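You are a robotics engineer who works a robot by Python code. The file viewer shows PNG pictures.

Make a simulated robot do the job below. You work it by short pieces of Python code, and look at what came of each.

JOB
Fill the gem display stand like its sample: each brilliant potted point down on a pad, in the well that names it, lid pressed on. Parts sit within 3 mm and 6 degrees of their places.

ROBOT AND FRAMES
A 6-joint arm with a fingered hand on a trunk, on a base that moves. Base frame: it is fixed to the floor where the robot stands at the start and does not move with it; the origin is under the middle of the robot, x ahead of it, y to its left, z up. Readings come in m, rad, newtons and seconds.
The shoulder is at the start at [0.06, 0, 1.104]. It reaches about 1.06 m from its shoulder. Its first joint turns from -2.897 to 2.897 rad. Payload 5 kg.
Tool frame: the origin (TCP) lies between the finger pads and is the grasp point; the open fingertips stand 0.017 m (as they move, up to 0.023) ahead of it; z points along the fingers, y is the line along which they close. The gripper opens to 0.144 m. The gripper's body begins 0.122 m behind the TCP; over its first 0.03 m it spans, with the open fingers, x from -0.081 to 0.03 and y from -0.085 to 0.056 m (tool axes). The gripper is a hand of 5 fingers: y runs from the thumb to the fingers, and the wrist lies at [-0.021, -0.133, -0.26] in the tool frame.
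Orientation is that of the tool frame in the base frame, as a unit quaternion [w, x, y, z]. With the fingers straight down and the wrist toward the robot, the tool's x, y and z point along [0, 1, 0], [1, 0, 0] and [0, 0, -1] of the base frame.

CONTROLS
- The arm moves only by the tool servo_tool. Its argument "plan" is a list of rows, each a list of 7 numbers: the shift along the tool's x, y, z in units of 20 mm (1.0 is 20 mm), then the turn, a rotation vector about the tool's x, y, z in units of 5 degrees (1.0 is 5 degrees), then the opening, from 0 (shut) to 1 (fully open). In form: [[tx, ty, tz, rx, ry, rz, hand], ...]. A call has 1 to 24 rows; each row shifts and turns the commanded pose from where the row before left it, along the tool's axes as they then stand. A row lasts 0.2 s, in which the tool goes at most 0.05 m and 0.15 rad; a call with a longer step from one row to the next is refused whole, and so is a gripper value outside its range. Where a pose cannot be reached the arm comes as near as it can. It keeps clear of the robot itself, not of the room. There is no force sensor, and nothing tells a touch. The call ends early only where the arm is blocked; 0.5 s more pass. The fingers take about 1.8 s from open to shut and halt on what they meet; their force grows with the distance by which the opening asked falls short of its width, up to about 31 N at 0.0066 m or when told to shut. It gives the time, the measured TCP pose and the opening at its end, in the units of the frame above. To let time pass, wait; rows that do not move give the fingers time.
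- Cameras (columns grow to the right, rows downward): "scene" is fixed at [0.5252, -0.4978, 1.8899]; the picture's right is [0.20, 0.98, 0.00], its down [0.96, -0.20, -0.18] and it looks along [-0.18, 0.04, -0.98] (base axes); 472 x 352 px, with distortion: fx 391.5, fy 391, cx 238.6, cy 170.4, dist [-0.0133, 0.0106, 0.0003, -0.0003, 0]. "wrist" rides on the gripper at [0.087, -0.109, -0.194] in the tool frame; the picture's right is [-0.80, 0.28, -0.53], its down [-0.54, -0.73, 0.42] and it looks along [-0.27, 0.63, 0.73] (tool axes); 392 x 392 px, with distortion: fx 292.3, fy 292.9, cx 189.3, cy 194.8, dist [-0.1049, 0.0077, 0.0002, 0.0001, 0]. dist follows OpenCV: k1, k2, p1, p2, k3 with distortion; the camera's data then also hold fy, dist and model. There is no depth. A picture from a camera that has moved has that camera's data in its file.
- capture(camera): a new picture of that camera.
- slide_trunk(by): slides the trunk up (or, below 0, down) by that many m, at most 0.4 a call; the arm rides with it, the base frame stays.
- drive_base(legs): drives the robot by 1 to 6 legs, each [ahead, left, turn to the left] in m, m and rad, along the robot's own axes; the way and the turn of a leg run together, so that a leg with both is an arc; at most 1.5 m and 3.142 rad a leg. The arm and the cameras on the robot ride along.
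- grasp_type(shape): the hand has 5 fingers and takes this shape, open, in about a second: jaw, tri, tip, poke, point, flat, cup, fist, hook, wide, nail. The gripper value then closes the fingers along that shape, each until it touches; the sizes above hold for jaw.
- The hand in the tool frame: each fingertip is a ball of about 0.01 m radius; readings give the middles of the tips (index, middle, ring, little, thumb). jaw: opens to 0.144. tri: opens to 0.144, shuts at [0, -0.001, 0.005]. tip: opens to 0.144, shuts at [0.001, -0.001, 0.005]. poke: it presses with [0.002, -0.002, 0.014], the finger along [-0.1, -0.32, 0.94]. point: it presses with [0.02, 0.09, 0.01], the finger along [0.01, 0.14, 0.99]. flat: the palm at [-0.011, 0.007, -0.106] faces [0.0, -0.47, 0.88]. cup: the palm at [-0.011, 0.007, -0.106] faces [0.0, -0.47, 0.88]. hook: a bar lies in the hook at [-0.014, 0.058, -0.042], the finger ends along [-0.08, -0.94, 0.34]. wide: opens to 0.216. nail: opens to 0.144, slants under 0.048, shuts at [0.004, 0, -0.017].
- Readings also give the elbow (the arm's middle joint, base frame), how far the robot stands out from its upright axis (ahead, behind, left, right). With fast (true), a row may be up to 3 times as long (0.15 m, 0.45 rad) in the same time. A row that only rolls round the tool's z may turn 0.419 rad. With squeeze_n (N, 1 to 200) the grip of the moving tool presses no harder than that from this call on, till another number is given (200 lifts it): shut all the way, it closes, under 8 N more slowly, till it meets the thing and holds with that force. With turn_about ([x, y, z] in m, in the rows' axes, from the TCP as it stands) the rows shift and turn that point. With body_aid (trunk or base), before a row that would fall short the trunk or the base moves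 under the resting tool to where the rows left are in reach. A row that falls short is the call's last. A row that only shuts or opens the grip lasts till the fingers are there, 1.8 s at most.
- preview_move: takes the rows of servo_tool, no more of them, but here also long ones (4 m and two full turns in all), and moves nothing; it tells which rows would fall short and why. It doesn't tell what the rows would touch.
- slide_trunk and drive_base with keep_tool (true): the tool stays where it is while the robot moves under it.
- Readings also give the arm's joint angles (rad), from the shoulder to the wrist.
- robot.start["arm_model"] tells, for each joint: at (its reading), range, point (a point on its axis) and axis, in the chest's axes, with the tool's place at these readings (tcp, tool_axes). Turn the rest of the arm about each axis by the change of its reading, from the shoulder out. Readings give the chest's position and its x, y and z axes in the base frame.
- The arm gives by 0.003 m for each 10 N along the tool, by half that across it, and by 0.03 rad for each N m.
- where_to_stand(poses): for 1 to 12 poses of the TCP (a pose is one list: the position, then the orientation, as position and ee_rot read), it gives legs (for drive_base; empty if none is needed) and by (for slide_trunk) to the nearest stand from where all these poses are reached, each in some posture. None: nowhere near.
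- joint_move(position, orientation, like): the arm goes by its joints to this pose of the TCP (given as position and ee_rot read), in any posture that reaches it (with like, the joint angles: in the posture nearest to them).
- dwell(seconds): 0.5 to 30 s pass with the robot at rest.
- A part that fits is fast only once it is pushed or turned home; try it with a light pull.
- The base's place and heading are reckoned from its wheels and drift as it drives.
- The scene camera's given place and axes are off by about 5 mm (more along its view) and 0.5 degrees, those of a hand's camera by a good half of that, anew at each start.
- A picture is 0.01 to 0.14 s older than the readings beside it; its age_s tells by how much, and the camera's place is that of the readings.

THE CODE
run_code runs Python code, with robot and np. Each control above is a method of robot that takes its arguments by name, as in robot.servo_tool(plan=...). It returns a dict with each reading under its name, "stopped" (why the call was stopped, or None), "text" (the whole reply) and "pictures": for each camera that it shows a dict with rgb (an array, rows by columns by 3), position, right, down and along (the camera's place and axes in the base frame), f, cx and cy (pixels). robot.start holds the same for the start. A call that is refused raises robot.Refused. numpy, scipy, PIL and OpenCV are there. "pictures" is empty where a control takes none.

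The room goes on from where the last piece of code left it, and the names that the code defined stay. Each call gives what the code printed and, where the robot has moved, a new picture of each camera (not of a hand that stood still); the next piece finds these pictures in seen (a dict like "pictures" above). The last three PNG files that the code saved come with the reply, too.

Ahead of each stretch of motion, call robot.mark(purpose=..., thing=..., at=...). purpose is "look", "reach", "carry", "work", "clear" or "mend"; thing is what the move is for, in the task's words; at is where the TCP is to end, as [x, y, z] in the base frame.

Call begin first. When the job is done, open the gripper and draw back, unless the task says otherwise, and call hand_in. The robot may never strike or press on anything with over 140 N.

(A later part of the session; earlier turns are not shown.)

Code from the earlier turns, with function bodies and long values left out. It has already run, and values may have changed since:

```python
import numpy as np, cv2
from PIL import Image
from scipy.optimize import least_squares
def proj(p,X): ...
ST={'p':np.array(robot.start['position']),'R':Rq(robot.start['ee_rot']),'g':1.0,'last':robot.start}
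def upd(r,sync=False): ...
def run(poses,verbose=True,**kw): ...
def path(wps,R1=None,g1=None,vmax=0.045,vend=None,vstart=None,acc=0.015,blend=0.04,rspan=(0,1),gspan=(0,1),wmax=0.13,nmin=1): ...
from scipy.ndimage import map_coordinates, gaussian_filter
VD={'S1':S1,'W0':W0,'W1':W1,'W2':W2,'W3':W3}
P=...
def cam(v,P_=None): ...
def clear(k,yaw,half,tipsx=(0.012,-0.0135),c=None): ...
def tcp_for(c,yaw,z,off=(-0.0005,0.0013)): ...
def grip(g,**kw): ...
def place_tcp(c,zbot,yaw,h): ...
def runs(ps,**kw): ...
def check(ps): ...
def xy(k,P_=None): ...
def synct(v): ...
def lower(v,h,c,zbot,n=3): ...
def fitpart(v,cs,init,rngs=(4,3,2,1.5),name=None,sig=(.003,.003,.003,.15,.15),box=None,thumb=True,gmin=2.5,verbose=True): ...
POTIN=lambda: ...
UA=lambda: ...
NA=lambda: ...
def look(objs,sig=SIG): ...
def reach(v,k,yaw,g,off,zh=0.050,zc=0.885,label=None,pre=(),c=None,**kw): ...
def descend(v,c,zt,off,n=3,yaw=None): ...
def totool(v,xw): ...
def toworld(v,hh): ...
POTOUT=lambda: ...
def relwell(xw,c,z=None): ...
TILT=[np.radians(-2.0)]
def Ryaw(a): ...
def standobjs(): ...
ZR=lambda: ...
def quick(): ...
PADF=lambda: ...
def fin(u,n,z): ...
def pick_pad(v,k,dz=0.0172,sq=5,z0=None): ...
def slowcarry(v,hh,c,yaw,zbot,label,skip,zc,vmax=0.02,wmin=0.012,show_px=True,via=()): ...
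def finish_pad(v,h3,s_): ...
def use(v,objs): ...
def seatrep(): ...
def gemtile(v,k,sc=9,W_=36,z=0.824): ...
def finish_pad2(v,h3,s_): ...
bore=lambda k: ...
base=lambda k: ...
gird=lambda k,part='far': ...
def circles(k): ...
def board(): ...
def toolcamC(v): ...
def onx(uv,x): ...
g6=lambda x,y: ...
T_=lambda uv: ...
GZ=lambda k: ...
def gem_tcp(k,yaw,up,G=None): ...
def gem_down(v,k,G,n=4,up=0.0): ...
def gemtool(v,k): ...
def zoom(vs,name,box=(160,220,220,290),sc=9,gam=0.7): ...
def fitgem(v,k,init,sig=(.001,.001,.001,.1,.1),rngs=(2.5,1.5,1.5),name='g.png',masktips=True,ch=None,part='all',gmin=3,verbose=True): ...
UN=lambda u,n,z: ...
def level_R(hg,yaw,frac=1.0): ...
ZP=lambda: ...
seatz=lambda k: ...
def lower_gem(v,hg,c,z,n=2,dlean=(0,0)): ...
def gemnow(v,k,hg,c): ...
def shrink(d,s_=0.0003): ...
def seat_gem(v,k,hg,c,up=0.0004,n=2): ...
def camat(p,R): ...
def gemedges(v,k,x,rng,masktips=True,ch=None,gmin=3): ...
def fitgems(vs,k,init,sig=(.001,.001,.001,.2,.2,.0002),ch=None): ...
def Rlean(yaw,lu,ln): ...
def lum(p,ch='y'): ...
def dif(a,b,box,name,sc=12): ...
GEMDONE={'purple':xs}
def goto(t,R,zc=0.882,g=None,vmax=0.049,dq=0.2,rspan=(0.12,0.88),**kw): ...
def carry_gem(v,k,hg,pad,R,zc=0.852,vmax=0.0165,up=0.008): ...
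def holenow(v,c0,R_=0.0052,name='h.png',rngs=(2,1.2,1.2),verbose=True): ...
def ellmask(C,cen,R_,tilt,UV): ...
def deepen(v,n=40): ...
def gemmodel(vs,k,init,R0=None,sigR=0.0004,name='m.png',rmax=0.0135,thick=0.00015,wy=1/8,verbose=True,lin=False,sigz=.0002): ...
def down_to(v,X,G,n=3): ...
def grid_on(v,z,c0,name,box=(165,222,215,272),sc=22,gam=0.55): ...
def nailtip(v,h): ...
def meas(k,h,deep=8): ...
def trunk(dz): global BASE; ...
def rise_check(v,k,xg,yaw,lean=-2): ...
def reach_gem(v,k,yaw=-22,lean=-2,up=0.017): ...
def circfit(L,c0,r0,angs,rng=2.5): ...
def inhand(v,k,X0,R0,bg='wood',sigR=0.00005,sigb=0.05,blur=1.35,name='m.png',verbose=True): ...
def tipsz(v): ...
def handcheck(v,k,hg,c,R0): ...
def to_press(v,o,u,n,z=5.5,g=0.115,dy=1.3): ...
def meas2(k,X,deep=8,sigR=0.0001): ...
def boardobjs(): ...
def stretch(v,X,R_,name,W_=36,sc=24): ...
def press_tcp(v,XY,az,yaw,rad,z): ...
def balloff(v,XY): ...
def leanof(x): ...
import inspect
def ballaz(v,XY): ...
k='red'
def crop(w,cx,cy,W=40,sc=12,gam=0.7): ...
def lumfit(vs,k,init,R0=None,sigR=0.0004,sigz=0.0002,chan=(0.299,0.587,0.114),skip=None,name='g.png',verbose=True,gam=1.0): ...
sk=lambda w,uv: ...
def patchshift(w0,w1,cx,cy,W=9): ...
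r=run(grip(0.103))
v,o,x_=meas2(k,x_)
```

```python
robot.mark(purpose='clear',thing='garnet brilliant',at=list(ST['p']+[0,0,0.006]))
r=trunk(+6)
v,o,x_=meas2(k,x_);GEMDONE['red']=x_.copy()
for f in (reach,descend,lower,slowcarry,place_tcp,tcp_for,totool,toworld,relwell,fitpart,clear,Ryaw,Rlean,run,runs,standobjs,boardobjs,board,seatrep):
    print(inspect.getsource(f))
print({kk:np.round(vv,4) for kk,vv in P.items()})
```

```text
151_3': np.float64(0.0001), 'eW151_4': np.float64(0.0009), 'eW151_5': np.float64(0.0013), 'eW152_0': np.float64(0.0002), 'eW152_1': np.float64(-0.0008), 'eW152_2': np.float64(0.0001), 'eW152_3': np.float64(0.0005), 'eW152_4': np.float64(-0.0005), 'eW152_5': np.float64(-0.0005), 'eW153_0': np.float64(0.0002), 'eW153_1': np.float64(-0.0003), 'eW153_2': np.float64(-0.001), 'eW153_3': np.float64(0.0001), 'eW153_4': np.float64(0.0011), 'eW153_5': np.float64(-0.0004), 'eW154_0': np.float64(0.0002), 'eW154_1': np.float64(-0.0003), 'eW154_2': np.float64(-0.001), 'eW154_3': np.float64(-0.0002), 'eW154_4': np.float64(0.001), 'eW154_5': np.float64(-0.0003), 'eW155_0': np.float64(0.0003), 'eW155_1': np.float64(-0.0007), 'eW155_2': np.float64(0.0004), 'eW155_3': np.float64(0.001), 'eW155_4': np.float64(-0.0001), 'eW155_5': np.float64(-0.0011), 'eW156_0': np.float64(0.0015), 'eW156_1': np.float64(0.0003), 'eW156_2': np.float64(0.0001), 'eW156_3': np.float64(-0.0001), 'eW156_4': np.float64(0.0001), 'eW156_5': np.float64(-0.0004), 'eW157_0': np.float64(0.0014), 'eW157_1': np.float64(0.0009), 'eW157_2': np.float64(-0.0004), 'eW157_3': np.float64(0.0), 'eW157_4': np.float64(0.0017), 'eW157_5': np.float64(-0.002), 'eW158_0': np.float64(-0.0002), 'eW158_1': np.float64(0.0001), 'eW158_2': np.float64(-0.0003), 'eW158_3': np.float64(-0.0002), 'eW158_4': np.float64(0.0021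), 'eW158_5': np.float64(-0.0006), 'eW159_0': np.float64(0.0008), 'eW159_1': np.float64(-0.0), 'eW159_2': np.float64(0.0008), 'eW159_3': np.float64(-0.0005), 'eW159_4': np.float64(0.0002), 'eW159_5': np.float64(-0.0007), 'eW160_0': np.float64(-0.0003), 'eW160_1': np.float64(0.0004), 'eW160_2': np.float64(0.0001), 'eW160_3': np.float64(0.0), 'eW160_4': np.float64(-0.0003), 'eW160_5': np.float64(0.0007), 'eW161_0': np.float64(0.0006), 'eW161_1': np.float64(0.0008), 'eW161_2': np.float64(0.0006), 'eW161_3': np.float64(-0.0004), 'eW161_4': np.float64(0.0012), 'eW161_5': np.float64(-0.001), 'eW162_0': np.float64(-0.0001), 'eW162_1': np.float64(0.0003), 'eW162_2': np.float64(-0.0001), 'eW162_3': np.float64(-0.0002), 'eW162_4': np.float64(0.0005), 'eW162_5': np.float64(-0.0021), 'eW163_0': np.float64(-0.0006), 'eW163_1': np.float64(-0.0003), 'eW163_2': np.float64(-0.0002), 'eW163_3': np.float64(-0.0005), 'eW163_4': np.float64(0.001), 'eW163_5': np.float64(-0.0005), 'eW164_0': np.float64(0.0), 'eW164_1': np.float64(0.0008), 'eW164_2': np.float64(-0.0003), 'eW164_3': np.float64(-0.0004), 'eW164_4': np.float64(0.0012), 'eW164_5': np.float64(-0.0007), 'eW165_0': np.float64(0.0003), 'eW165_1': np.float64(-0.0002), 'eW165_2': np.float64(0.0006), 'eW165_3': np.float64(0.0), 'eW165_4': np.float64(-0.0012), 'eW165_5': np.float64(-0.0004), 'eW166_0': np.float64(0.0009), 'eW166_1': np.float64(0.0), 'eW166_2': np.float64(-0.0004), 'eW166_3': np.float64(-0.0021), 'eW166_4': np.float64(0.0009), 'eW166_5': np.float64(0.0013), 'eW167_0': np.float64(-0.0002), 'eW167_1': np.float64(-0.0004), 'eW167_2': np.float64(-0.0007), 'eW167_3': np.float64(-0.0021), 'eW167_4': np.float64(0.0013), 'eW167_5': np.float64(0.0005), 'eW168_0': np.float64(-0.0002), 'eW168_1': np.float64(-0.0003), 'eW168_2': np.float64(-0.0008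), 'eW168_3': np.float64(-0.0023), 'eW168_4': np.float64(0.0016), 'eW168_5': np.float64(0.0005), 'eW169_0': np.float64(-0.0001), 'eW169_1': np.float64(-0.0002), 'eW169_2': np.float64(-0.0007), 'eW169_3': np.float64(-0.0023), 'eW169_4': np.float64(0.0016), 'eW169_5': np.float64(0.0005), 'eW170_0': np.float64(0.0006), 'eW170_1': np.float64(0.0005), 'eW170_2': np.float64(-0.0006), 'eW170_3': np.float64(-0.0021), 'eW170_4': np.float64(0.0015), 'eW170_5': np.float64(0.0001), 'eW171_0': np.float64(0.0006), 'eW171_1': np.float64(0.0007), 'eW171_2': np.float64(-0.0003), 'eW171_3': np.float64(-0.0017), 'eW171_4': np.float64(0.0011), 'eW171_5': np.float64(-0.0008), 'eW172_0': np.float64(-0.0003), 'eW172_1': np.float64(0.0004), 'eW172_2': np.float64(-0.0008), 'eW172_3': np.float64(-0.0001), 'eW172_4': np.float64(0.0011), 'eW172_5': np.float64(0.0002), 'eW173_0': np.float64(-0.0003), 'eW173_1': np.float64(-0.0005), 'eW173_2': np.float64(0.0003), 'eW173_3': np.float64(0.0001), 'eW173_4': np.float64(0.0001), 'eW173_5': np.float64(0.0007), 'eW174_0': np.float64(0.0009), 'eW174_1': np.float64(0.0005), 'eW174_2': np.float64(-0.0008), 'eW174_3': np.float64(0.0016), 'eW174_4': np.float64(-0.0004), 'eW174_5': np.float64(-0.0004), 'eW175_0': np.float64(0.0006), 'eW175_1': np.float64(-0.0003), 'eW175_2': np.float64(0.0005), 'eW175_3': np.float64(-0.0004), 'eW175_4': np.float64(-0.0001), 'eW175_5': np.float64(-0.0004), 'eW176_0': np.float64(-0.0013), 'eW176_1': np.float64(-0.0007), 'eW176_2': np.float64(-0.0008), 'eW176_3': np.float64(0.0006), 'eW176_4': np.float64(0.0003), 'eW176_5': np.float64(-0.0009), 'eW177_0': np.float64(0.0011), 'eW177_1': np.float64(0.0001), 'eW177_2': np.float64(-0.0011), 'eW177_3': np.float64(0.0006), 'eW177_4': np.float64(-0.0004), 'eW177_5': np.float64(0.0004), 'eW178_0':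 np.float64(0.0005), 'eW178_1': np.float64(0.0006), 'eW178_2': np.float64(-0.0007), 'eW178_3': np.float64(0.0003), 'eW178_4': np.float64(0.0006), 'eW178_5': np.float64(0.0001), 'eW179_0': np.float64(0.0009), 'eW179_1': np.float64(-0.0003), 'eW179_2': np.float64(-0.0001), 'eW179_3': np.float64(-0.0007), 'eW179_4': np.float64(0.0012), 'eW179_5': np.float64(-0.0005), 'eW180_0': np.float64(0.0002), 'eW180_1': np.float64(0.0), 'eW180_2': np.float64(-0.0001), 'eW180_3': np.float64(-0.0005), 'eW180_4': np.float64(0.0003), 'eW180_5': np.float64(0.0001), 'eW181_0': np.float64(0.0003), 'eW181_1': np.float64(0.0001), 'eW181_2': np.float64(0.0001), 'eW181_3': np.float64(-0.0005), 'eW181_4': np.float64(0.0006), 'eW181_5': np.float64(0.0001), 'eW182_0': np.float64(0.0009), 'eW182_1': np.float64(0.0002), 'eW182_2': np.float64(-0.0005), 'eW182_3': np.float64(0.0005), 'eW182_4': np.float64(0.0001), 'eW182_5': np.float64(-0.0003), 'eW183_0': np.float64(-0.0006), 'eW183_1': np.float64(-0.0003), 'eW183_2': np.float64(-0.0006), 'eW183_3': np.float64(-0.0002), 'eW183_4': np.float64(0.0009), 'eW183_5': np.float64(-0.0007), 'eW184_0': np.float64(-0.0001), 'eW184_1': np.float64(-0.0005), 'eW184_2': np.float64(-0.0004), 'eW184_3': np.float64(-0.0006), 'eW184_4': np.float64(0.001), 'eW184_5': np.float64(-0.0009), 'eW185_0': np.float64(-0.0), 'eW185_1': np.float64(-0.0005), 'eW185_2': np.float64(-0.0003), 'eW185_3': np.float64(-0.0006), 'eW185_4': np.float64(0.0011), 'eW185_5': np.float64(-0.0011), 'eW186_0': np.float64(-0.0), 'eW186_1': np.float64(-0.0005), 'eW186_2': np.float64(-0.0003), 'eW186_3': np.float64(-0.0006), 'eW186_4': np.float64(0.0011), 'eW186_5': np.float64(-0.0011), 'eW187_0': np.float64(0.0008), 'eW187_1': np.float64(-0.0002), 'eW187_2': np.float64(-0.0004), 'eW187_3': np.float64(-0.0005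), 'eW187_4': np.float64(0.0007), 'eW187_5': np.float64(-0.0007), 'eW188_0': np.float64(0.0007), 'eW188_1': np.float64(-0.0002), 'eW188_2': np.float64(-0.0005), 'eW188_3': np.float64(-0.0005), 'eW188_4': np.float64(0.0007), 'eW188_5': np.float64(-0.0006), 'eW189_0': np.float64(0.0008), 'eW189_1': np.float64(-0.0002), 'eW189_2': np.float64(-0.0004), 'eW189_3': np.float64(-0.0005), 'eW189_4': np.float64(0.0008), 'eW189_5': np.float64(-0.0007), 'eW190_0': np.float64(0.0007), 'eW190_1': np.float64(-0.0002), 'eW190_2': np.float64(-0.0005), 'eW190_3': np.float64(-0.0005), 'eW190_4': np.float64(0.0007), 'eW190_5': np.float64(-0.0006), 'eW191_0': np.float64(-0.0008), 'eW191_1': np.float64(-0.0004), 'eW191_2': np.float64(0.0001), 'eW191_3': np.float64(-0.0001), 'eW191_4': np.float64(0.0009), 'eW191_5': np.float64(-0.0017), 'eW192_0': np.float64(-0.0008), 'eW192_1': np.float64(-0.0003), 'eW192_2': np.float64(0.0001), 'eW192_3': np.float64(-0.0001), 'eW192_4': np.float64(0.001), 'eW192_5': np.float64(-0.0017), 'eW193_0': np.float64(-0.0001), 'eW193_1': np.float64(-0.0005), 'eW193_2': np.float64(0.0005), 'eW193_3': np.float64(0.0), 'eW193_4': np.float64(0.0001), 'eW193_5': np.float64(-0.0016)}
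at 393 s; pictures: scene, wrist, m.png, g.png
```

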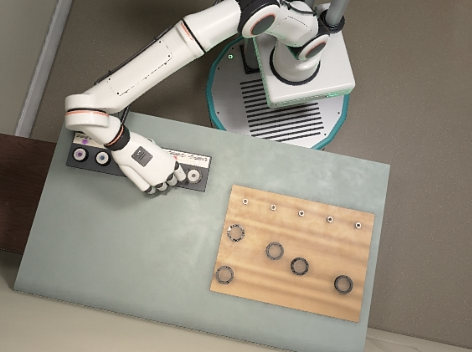

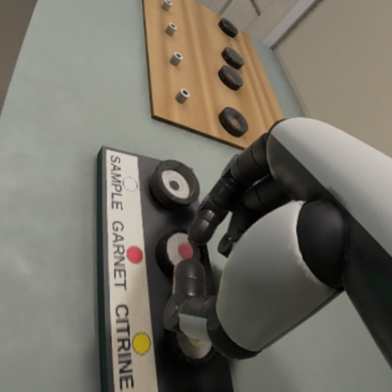

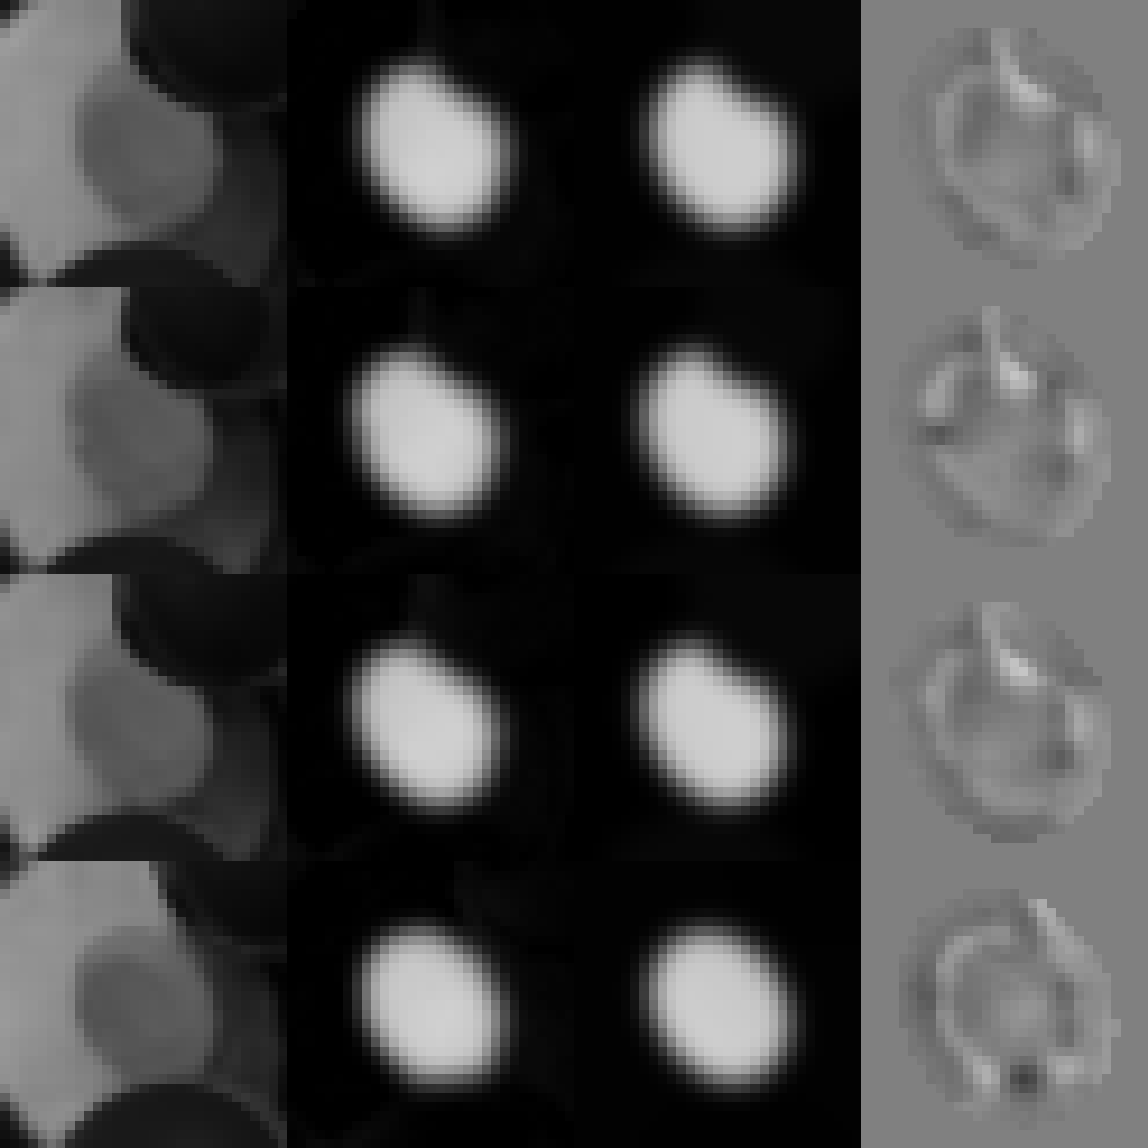

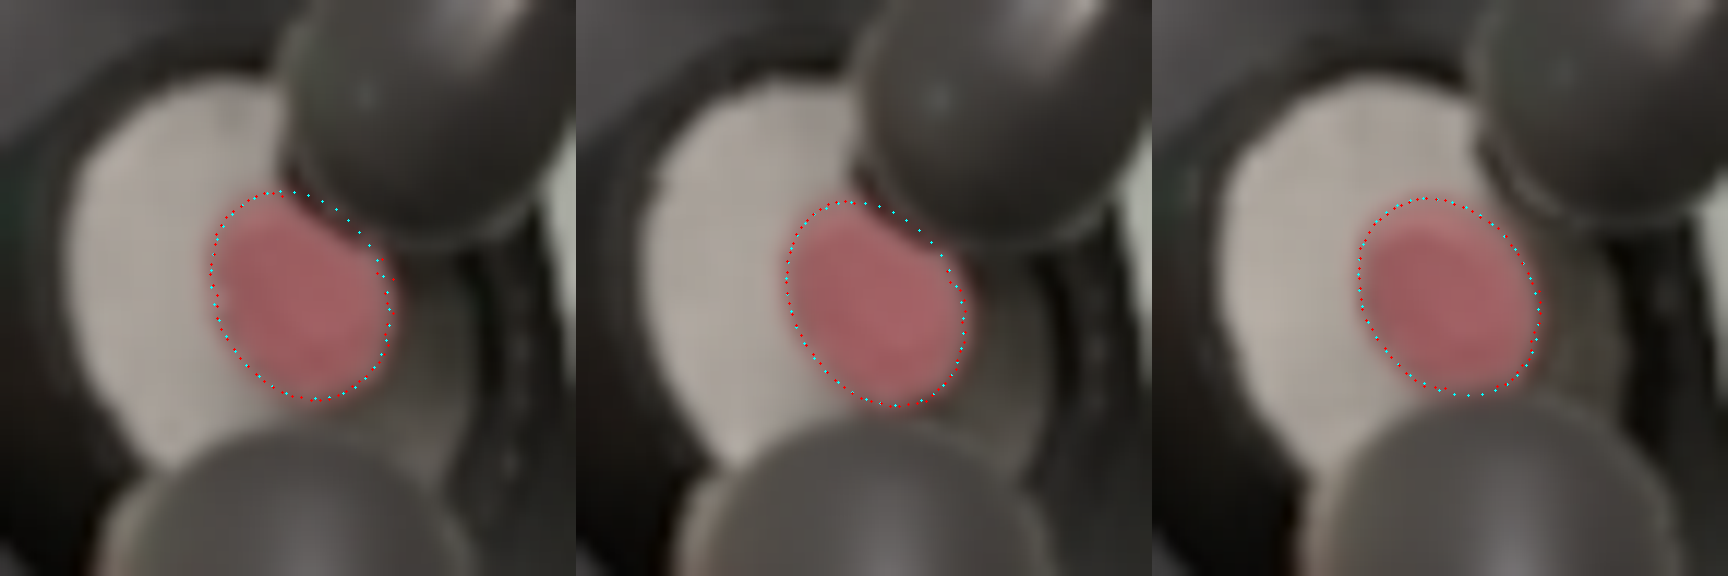

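```python
print(leanof(x_));xg=fitgem(v,k,x_[:3],sig=(.001,.001,.0001,.2,.2))
```

```text
[ 1.90520007 -2.55453592]
W193 red [ 0.3078 -0.6321  0.8326] leans u,n [ 2.1 -2.2] sd [1.6 0.9] n 55 rms 0.15 | in tool [2.9 8.3 1.1]
at 393 s; pictures: g.png
```

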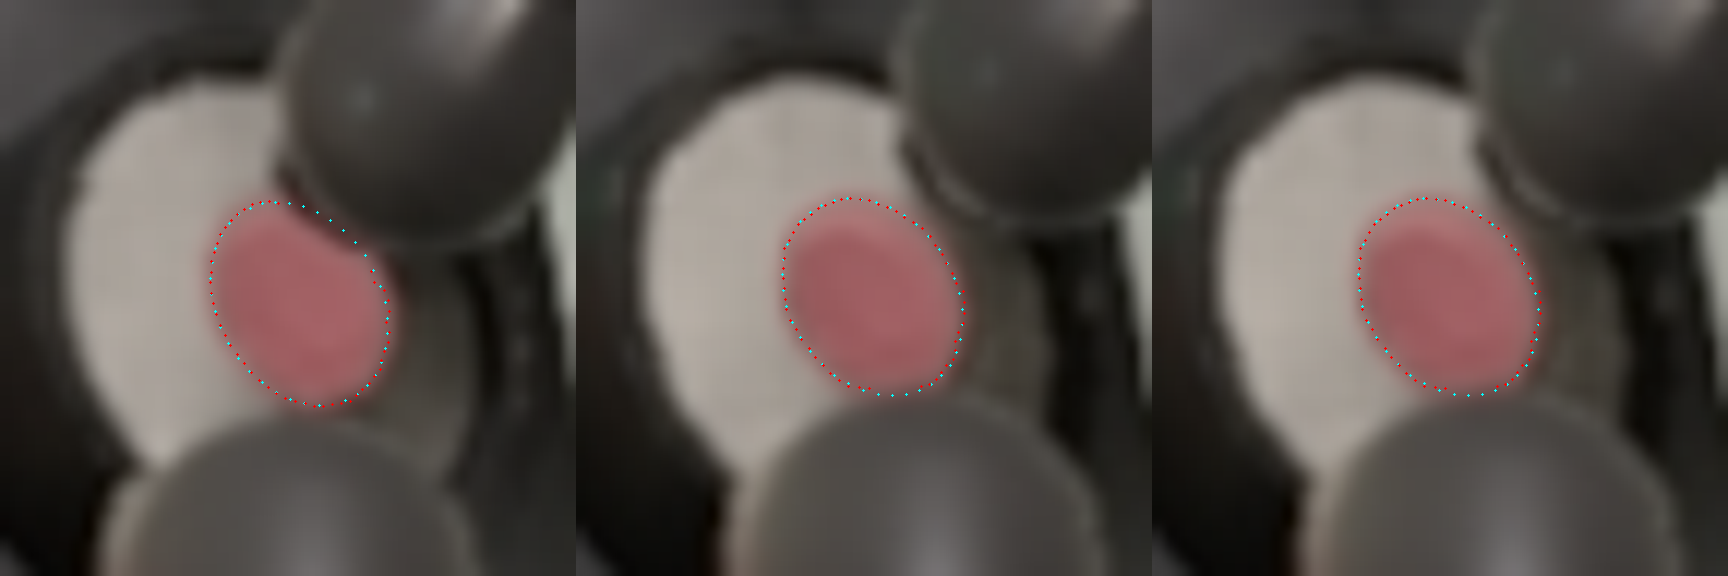

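```python
synct(v)
t=np.r_[xy('inpad5')-0.004*UA()[:2],0.878]
TILT[0]=np.radians(-2)
ps=path([ST['p']+[0,0,0.02],t],Ryaw(-22),0.115,vmax=0.015,acc=0.006,vstart=0.003,blend=0.01,rspan=(0.1,1))
assert check(ps)
robot.mark(purpose='clear',thing='garnet brilliant',at=list(t))
r=run(ps)
robot.mark(purpose='reach',thing='lid',at=list(np.r_[xy('lid1'),P['zb']+0.017]))
r=robot.grasp_type(shape='tri');upd(r);ST['g']=1.0;print(r['fingertips'])
v=look(standobjs());deepen(v,12)
Image.fromarray(cv2.resize(VD[v]['rgb'],None,fx=3,fy=3,interpolation=cv2.INTER_CUBIC)).save('z.png')
```

```text
14 every row is in reach | min q6 1.06 max dq [0.01 0.06 0.   0.06 0.06 0.11 0.15]
t 396.0 n 14 pos [0.3062, -0.6341, 0.8789] err mm [-0.   1.6  0.9] rot deg [-0.29 -0.09 -0.02] w 0.0164 stop None
[[0.0115, 0.077, 0.0067], [-0.0127, 0.0767, 0.0057], [-0.0348, -0.0104, -0.0793], [-0.0523, -0.0113, -0.0879], [0.0007, -0.0819, 0.0025]]
W194 rms 0.19 n 257 true [ 0.3059 -0.634   0.8787] | camread-true [-0.6  0.7 -0.2] read-true [ 0.3 -0.3 -0.2] | tilt [-0.28 -0.13 -0.01] yaw -21.9 camread rot [0.01 0.02 0.09]
at 397 s; pictures: scene, wrist, z.png
```

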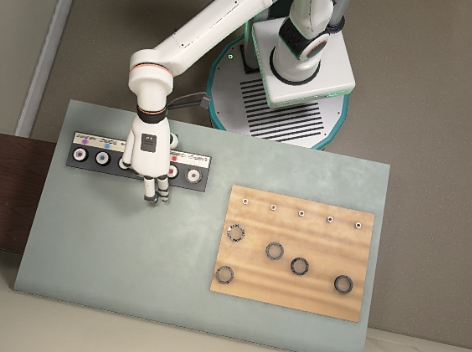

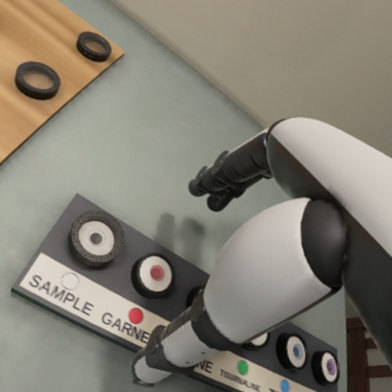

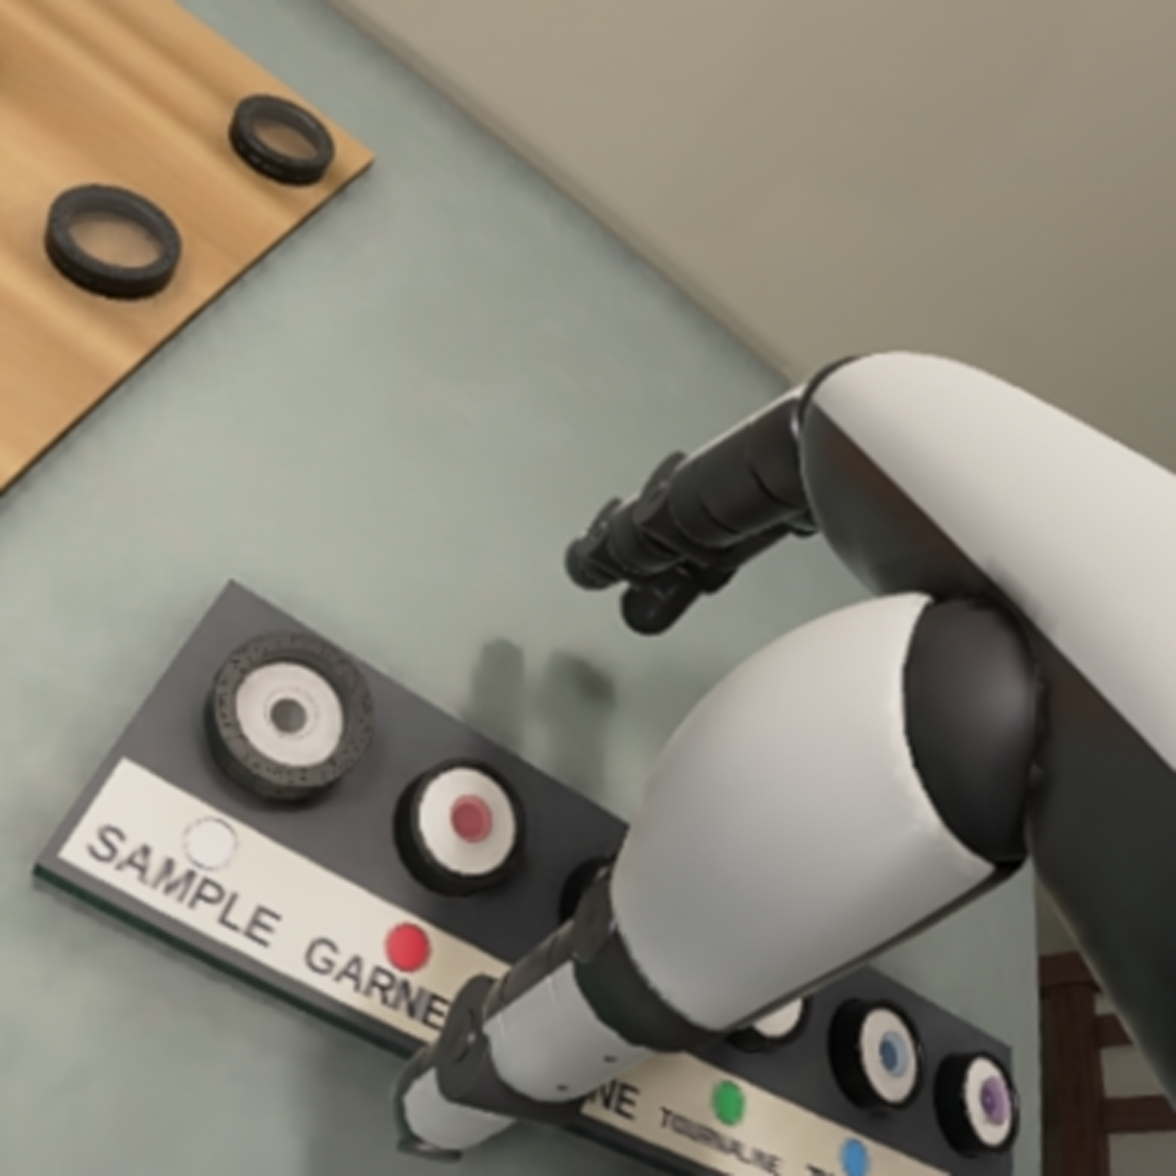

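```python
k='red'
xl=lumfit([v],k,GEMDONE[k][:3],R0=0.0074,name=None);xs=fitgems([v,'W193'],k,GEMDONE[k][:3],sig=(.001,.001,.0002,.2,.2,.0004))
def cropc(w,X,W=70,sc=8,gam=0.55):
    c_=proj(cam(w),X).astype(int);cx,cy=np.clip(c_,W//2,392-W//2);return crop(w,cx,cy,W,sc,gam)
Image.fromarray(np.vstack([np.hstack([cropc('W176',np.r_[xy('lid3'),P['zb']+.005]),cropc('W173',np.r_[xy('lid4'),P['zb']+.005]),cropc('W180',np.r_[xy('lid1'),P['zb']+.005])]),
 np.hstack([cropc('W180',np.r_[xy('samp0'),P['zs']+.013]),cropc('W191',np.r_[xy('samp0'),P['zs']+.013]),cropc('W170',np.r_[xy('inpad5'),P['zs']+.008])])])).save('z.png')
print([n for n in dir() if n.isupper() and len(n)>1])
```

```text
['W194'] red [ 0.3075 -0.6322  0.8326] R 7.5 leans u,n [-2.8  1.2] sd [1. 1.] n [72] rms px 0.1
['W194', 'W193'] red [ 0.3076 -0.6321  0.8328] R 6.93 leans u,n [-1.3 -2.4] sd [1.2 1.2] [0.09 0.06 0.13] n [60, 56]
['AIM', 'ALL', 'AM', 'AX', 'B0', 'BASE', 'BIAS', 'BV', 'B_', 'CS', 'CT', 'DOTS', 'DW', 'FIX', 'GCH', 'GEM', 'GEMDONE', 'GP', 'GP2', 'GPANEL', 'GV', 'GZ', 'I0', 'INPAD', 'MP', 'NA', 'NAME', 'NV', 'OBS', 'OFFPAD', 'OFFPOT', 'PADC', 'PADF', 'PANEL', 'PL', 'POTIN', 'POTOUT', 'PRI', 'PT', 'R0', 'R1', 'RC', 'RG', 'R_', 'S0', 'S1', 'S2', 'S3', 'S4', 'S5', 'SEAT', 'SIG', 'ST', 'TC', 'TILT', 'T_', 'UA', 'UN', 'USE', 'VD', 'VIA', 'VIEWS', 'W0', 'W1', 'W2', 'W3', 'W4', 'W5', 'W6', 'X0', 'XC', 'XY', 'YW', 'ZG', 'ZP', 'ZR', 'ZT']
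at 397 s; pictures: z.png
```

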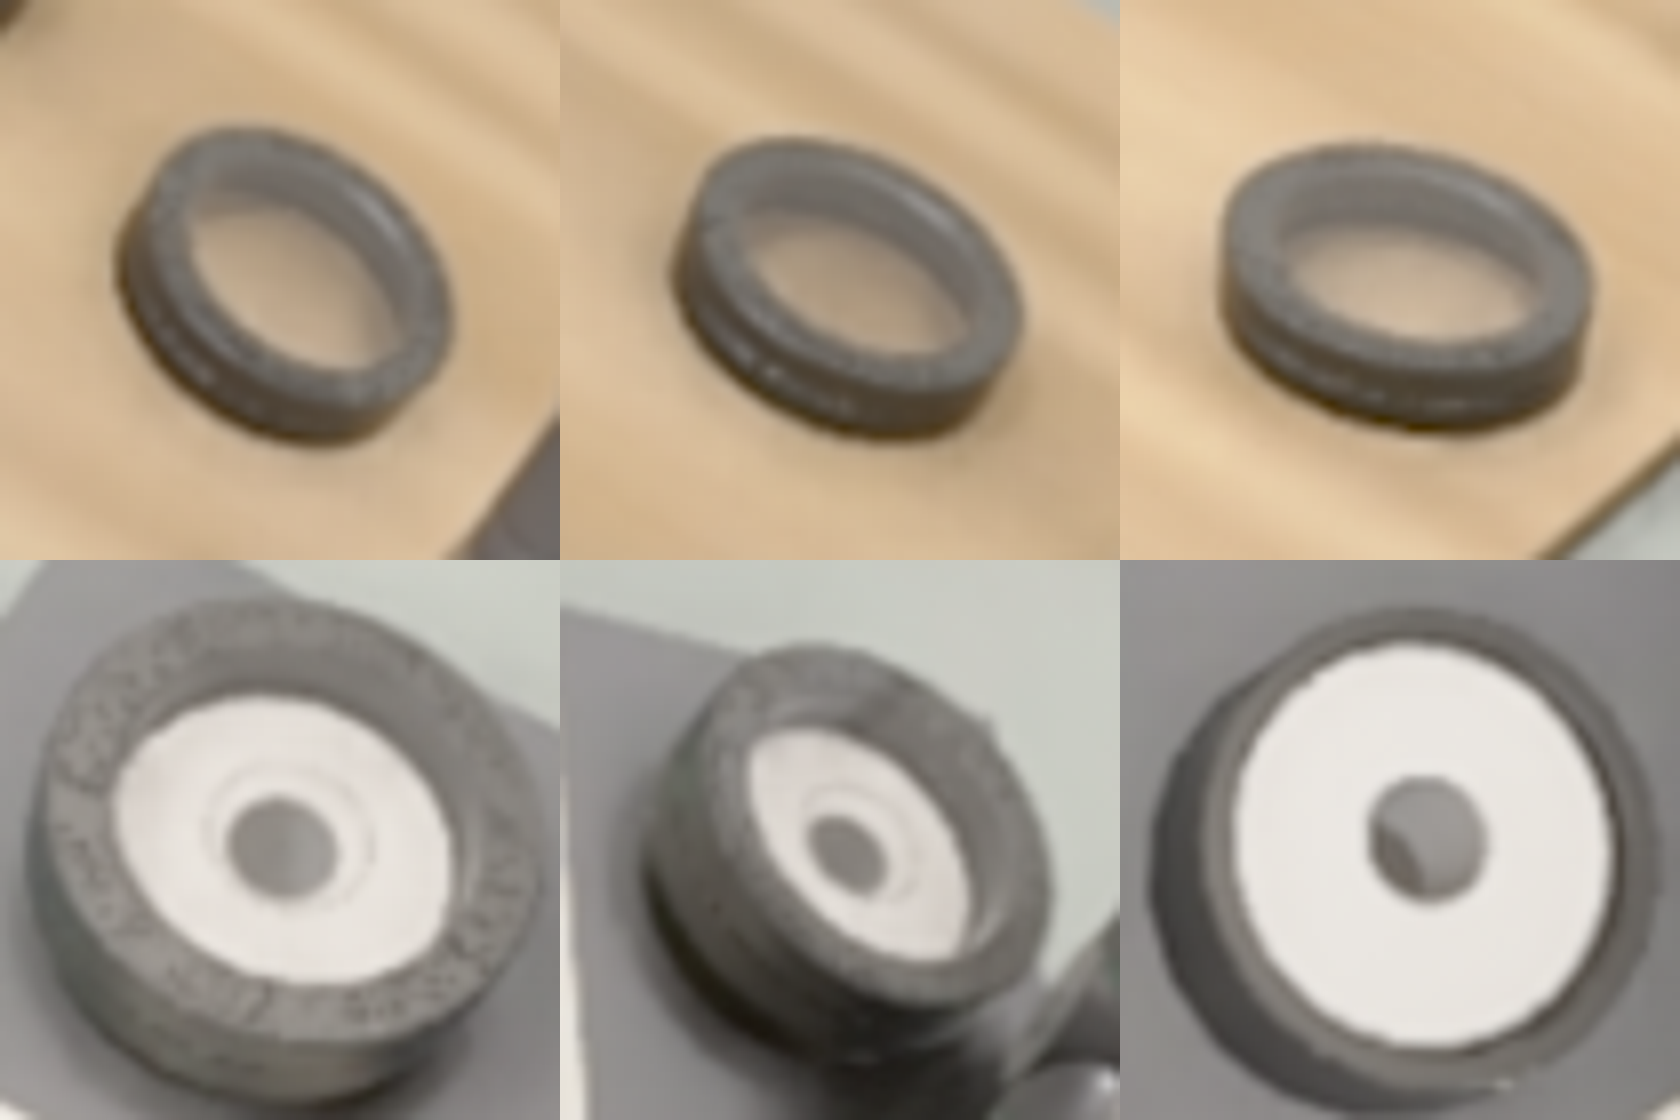

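```python
print(POTOUT(),POTIN())
def potfit(vs,i,name='p.png',sides=True,zr=None,Rf=None,verbose=True):
    """centre of a seated pot from its outer silhouette: far top edge, the two side lines, near foot"""
    c0=xy(f'seat{i}');x=np.r_[c0,P['potRn'],P['potR']];x0=x.copy();zr=ZR()
    for rng in (2.0,1.3,1.3):
        M=[]
        for w in vs:
            p=VD[w];C=cam(w);L=lum(p);mk=p.get('mask');vd=x[:2]-C['position'][:2];a0=np.arctan2(vd[1],vd[0])
            def pts(x,kind,a,a0=a0,C=C):
                if kind==0: return np.c_[x[0]+x[2]*np.cos(a),x[1]+x[2]*np.sin(a),np.full(len(a),zr)]
                if kind==1: return np.c_[x[0]+x[3]*np.cos(a),x[1]+x[3]*np.sin(a),np.full(len(a),P['zs'])]
            for kind,ang in ((0,a0+np.radians(np.linspace(-85,85,40))),(1,a0+np.radians(np.linspace(105,255,30)))):
                uv=proj(C,pts(x,kind,ang));tg=proj(C,pts(x,kind,ang+1e-3))-uv;nr=np.c_[tg[:,1],-tg[:,0]];nr/=np.linalg.norm(nr,axis=1)[:,None]
                nr*=np.sign(((uv-proj(C,np.r_[x[:2],zr if kind==0 else P['zs']]))*nr).sum(1))[:,None]
                ok=(uv>3).all(1)&(uv<388).all(1)
                if mk is not None: ok&=mk[np.clip(uv[:,1].astype(int),0,391),np.clip(uv[:,0].astype(int),0,391)]==0
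                ts=np.arange(-rng-.5,rng+.51,0.1);sp=uv[:,None,:]+ts[None,:,None]*nr[:,None,:]
                I=map_coordinates(L,[sp[...,1],sp[...,0]],order=3,mode='nearest');G=I[:,10:]-I[:,:-10];tm=ts[5:-5];j=G.argmax(1);ok&=(j>0)&(j<len(tm)-1)&(G.max(1)>4)
                if ok.sum(): M.append((w,C,pts,kind,ang[ok],(uv+tm[j][:,None]*nr)[ok],nr[ok]))
        f=lambda x:np.r_[np.concatenate([((proj(C,pts(x,kd,a))-u)*n).sum(1)+P['biaswrist'] for w,C,pts,kd,a,u,n in M])/0.4,(x-x0)/[.002,.002,.0003,.0003]]
        so=least_squares(f,x,loss='soft_l1',x_scale=.001);x=so.x
    sd=np.sqrt(np.diag(np.linalg.inv(so.jac.T@so.jac)));d=np.r_[x[:2]-c0,0]
    if verbose: print(vs,'pot',i,'shift u,n',round(d@UA()*1e3,2),round(d@NA()*1e3,2),'Rtop,Rfoot',(x[2:]*1e3).round(2),'sd',(sd*1e3).round(2),'n',[len(m[4]) for m in M])
    if name:
        out=[]
        for w in vs[:3]:
            C=cam(w);cc=proj(C,np.r_[x[:2],zr-.004]).astype(int);W_=70;sc=8;x0_,y0_=np.clip(cc-W_//2,0,392-W_);I=crop(w,x0_+W_//2,y0_+W_//2,W_,sc,0.55);T=lambda uv:np.round(((uv-[x0_,y0_]+.5)*sc-.5)).astype(int)
            for m in M:
                if m[0]!=w: continue
                for q in T(proj(C,m[2](x,m[3],np.linspace(0,6.28,50)))): cv2.circle(I,(int(q[0]),int(q[1])),1,(0,255,255),-1)
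                for q in T(m[5]): cv2.circle(I,(int(q[0]),int(q[1])),1,(255,0,0),-1)
            out.append(I)
        while len(out)<3: out.append(out[0]*0)
        PP.append(np.hstack(out));Image.fromarray(np.vstack(PP[-2:])).save(name)
    return x[:2]
PP=[]
for w in ('W165','W166','W170','W171','W182','W193','W194'): potfit([w],5,name=None)
c5=potfit(['W171','W193','W194'],5)
for w in ('W165','W166','W170','W171'): potfit([w],4,name=None)
c4=potfit(['W165','W170','W171'],4)
seatrep()
```

```text
[(0.017153759043586143, 0.019888904468129555, 'all', 1), (0.017153759043586143, 0.003489017961676723, 'far', -1), (0.019972943501960518, 0.019888904468129555, 'near', -1), (0.019972943501960518, 0, 'near', 1, 1), (0.019972943501960518, 0.019888904468129555, 'far', 1, 1)] [(0.017153759043586143, 0.019888904468129555, 'all', 1), (0.017153759043586143, 0.003489017961676723, 'far', -1), (0.019972943501960518, 0.019888904468129555, 'near', -1)]
['W165'] pot 5 shift u,n -0.93 0.19 Rtop,Rfoot [19.44 20.7 ] sd [0.2  0.12 0.13 0.18] n [38, 30]
['W166'] pot 5 shift u,n -0.11 0.07 Rtop,Rfoot [20.12 20.39] sd [0.06 0.14 0.11 0.13] n [40, 30]
['W170'] pot 5 shift u,n -0.22 0.08 Rtop,Rfoot [20.03 20.46] sd [0.06 0.14 0.11 0.12] n [40, 30]
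['W171'] pot 5 shift u,n -0.08 0.12 Rtop,Rfoot [20.1  20.39] sd [0.06 0.14 0.11 0.12] n [40, 30]
['W182'] pot 5 shift u,n -0.4 0.05 Rtop,Rfoot [20.31 20.49] sd [0.17 0.23 0.2  0.21] n [16, 29]
['W193'] pot 5 shift u,n -0.16 -0.6 Rtop,Rfoot [20.11 19.89] sd [0.32 0.27 0.34 0.3 ] n [3, 16]
['W194'] pot 5 shift u,n -0.45 -0.01 Rtop,Rfoot [20.11 20.51] sd [0.15 0.2  0.2  0.19] n [33, 30]
['W171', 'W193', 'W194'] pot 5 shift u,n -0.29 0.12 Rtop,Rfoot [20.02 20.53] sd [0.05 0.09 0.07 0.07] n [40, 30, 2, 16, 33, 30]
['W165'] pot 4 shift u,n -0.37 -0.23 Rtop,Rfoot [20.08 20.5 ] sd [0.18 0.23 0.21 0.21] n [14, 30]
['W166'] pot 4 shift u,n -0.03 0.37 Rtop,Rfoot [19.31 20.15] sd [0.28 0.29 0.2  0.31] n [6, 19]
['W170'] pot 4 shift u,n -0.09 0.5 Rtop,Rfoot [19.29 20.14] sd [0.29 0.29 0.22 0.32] n [5, 17]
['W171'] pot 4 shift u,n 0.01 0.46 Rtop,Rfoot [19.28 20.13] sd [0.27 0.28 0.2  0.3 ] n [7, 19]
['W165', 'W170', 'W171'] pot 4 shift u,n -0.55 0.06 Rtop,Rfoot [19.7  20.75] sd [0.07 0.13 0.12 0.09] n [13, 30, 4, 17, 6, 18]
seat1 0.3 0.9 | seat2 -0.1 0.9 | seat3 0.1 0.3 | seat4 0.7 0.1 | seat5 0.5 -0.2 | inpad1 -0.8 1.3 | inpad2 -0.3 1.3 | inpad3 0.1 0.9 | inpad4 0.6 -0.6 | inpad5 0.8 0.4 |
at 397 s; pictures: p.png
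```

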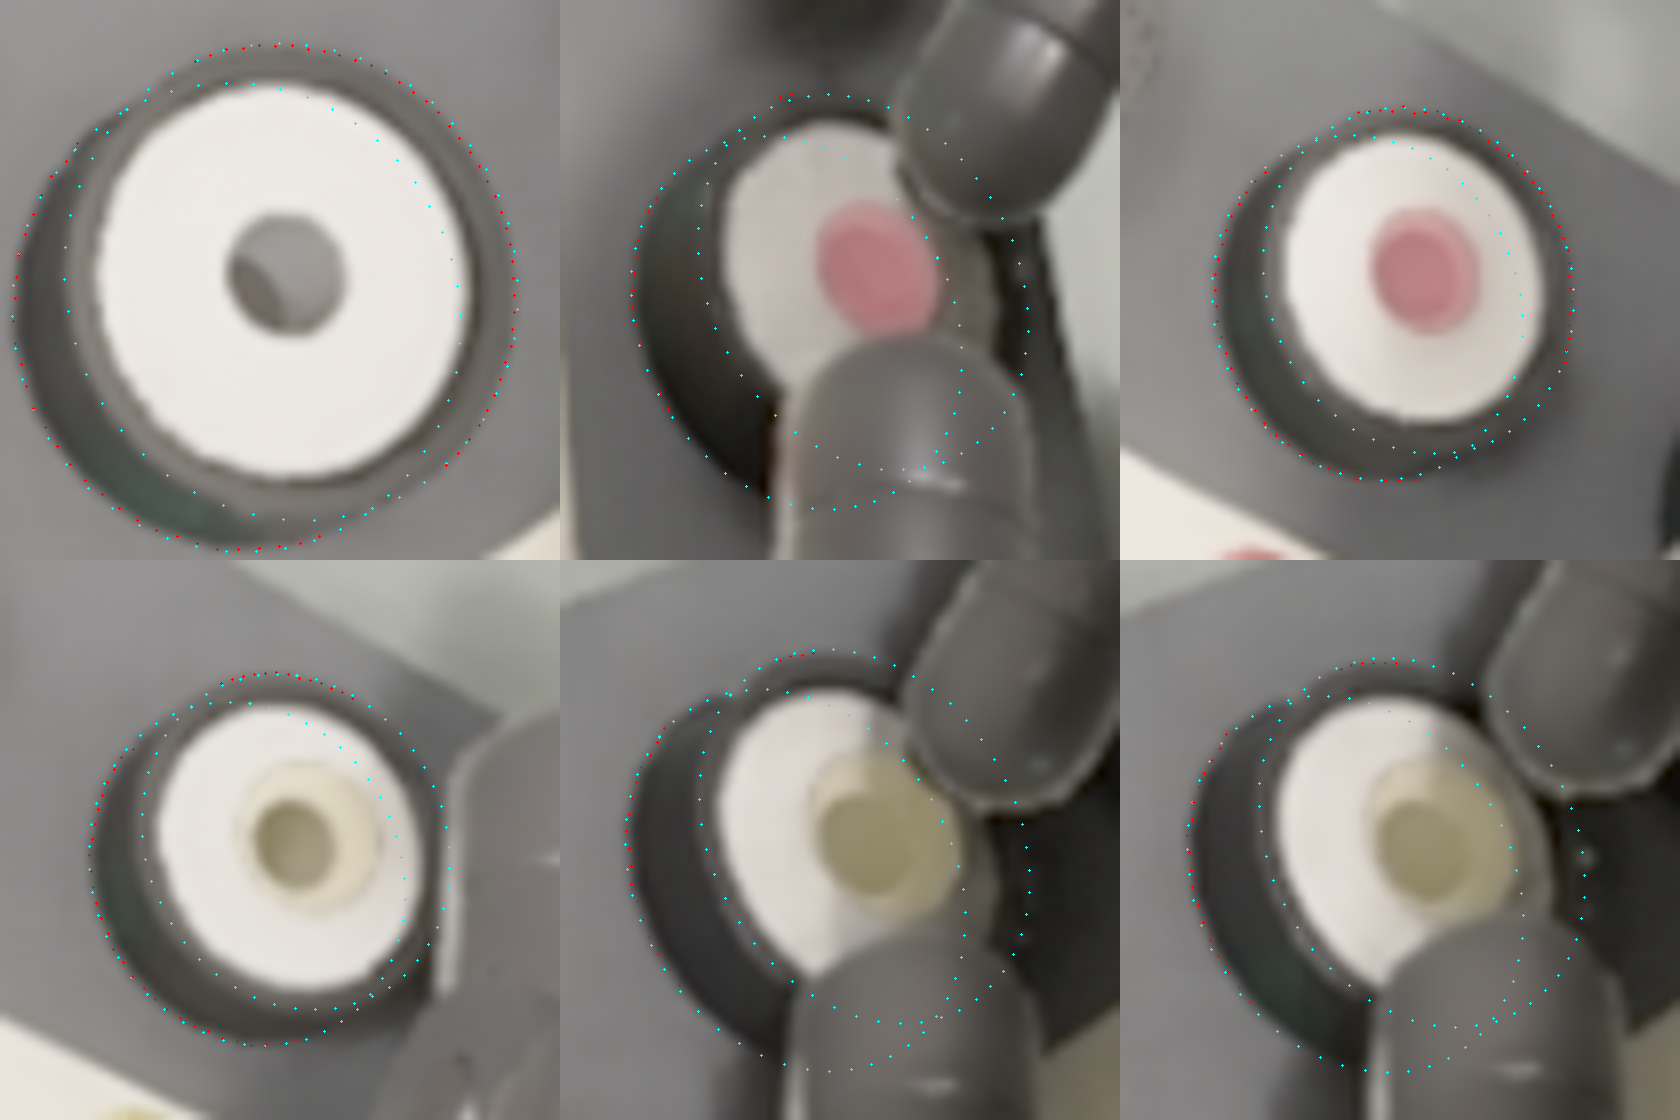

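```python
POTC={5:xy('seat5')+(-0.25*UA()+0.1*NA())[:2]*1e-3,4:xy('seat4')+(-0.4*UA())[:2]*1e-3}
LIDC=lambda:[(P['lidR'],P['lidH'],'far',1,1),(P['lidR'],0,'near',1,1),(P['lidRi'],P['lidH'],'near',-1),(P['lidRi'],0.0042,'far',-1)]
OFFLID=(-0.0005,-0.0006)
print(clear('lid1',-22,0.04))
v=reach(v,'lid1',-22,0.42,OFFLID,zh=0.045,zc=0.88,label='lid')
deepen(v,4)
xl=fitpart(v,LIDC(),np.r_[xy('lid1'),P['zb']],sig=(.002,.002,.0001,.002,.002),rngs=(2.5,1.5,1.5),name='p.png');print((xl[:2]-xy('lid1'))*1e3,VD[v]['tips'])
```

```text
(np.float64(0.040227352350980815), 'lid2')
9 every row is in reach | min q6 0.73 max dq [0.11 0.02 0.   0.02 0.06 0.06 0.15]
t 399.9 n 9 pos [0.5074, -0.4925, 0.8546] err mm [ 1.6 -1.8 -0.6] rot deg [ 0.32  0.04 -0.11] w 0.0603 stop None
W195 rms 0.1 n 237 true [ 0.5069 -0.4928  0.8547] | camread-true [ 0.6 -0.2  0.2] read-true [ 0.5  0.3 -0.1] | tilt [ 0.25 -0.    0.01] yaw -22.12 camread rot [-0.01 -0.04  0.02]
W195 part [ 0.505  -0.4909  0.8102] tilt [-1.1 -0.1] sd [0.1 0.1 0.1] [0.6 0.1] rms 0.35 n 129 | in tool [ 0.8 -4.  44.4]
[-0.0478802   0.06414634] [[ 0.0121  0.04    0.0049]
 [-0.0117  0.0405  0.0049]
 [-0.0348 -0.0104 -0.0793]
 [-0.0523 -0.0113 -0.0879]
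 [-0.0001 -0.0405  0.0039]]
at 400 s; pictures: scene, wrist
```

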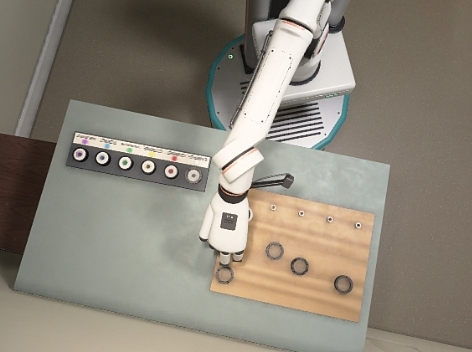

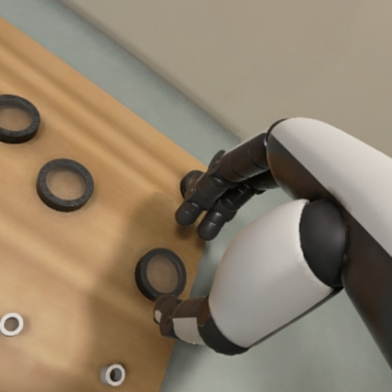

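```python
Image.open('p.png').save('z.png')
```

```text
at 400 s; pictures: none, as the robot has not moved
```

```python
import os;print(os.getcwd(),os.path.getmtime('p.png'),Image.open('p.png').size)
def lidshape(vs_ks):
    x=np.array([P['lidR'],P['lidH'],P['lidRi'],0.0042,P['lidRi'],P['lidR']]);x0=x.copy();n0=len(x)
    x=np.r_[x,np.concatenate([xy(k) for w,k in vs_ks])]
    cs=lambda x:[(x[0],x[1],'far',1),(x[5],0,'near',1),(x[2],x[1],'near',-1),(x[4],x[3],'far',-1)]
    for rng in (2.5,1.5,1.5):
        M=[]
        for i,(w,k) in enumerate(vs_ks):
            C=cam(w);L=lum(VD[w]);mk=VD[w]['mask']
            for ci in range(4):
                def pts(x,a,i=i,ci=ci):
                    r_,h_=cs(x)[ci][:2];c=x[n0+2*i:n0+2*i+2];return np.c_[c[0]+r_*np.cos(a),c[1]+r_*np.sin(a),np.full(len(a),P['zb']+h_)]
                _,_,part,pol=cs(x)[ci];vd=xy(k)-C['position'][:2];a0=np.arctan2(vd[1],vd[0]);hw=80 if ci<2 else 60;ang=a0+np.radians(np.linspace(-hw,hw,30)+(180 if part=='near' else 0))
                uv=proj(C,pts(x,ang));tg=proj(C,pts(x,ang+1e-3))-uv;nr=np.c_[tg[:,1],-tg[:,0]];nr/=np.linalg.norm(nr,axis=1)[:,None];nr*=np.sign(((uv-proj(C,pts(x,np.linspace(0,6.28,20))).mean(0))*nr).sum(1))[:,None]
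                ok=(uv>3).all(1)&(uv<388).all(1)&(mk[np.clip(uv[:,1].astype(int),0,391),np.clip(uv[:,0].astype(int),0,391)]==0)
                ts=np.arange(-rng-.5,rng+.51,0.1);sp=uv[:,None,:]+ts[None,:,None]*nr[:,None,:]
                I=map_coordinates(L,[sp[...,1],sp[...,0]],order=3,mode='nearest');G=(I[:,10:]-I[:,:-10])*pol;tm=ts[5:-5];j=G.argmax(1);ok&=(j>0)&(j<len(tm)-1)&(G.max(1)>4)
                if ok.sum(): M.append((C,pts,ang[ok],(uv+tm[j][:,None]*nr)[ok],nr[ok],pol))
        xi=x.copy()
        so=least_squares(lambda x:np.r_[np.concatenate([((proj(C,pts(x,a))-u)*n).sum(1)+P['biaswrist']*pol for C,pts,a,u,n,pol in M])/0.3,(x[:n0]-x0)/0.001],x,loss='soft_l1',x_scale=.001);x=so.x
    sd=np.sqrt(np.diag(np.linalg.inv(so.jac.T@so.jac)));print('Rtop,H,Rwin,hlow,Rlow,Rbot',(x[:n0]*1e3).round(2),(sd[:n0]*1e3).round(2),np.sqrt(np.mean(so.fun**2))*.3)
    print([(k,((x[n0+2*i:n0+2*i+2]-xy(k))*1e3).round(1)) for i,(w,k) in enumerate(vs_ks)]);return x
xx=lidshape([('W195','lid1'),('W195','lid3'),('W176','lid3'),('W176','lid4'),('W173','lid3'),('W173','lid5'),('W180','lid1'),('W194','lid1')])
xl=fitpart(v,LIDC(),np.r_[xy('lid1'),P['zb']],sig=(.002,.002,.0001,.002,.002),rngs=(2.5,1.5,1.5),name='lid.png')
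```

```text
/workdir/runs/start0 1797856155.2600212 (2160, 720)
Rtop,H,Rwin,hlow,Rlow,Rbot [23.38 11.18 17.02  0.1  19.79 23.33] [0.06 0.09 0.06 0.17 0.16 0.06] 0.21719158635898142
[('lid1', array([-0.,  0.])), ('lid3', array([-0.1, -0.1])), ('lid3', array([-0.1, -0. ])), ('lid4', array([-0.2,  0. ])), ('lid3', array([-0.1,  0.1])), ('lid5', array([-0.2, -0.2])), ('lid1', array([-0.2, -0.1])), ('lid1', array([-0.2, -0. ]))]
W195 part [ 0.505  -0.4909  0.8102] tilt [-1.1 -0.1] sd [0.1 0.1 0.1] [0.6 0.1] rms 0.35 n 129 | in tool [ 0.8 -4.  44.4]
at 400 s; pictures: none, as the robot has not moved
```

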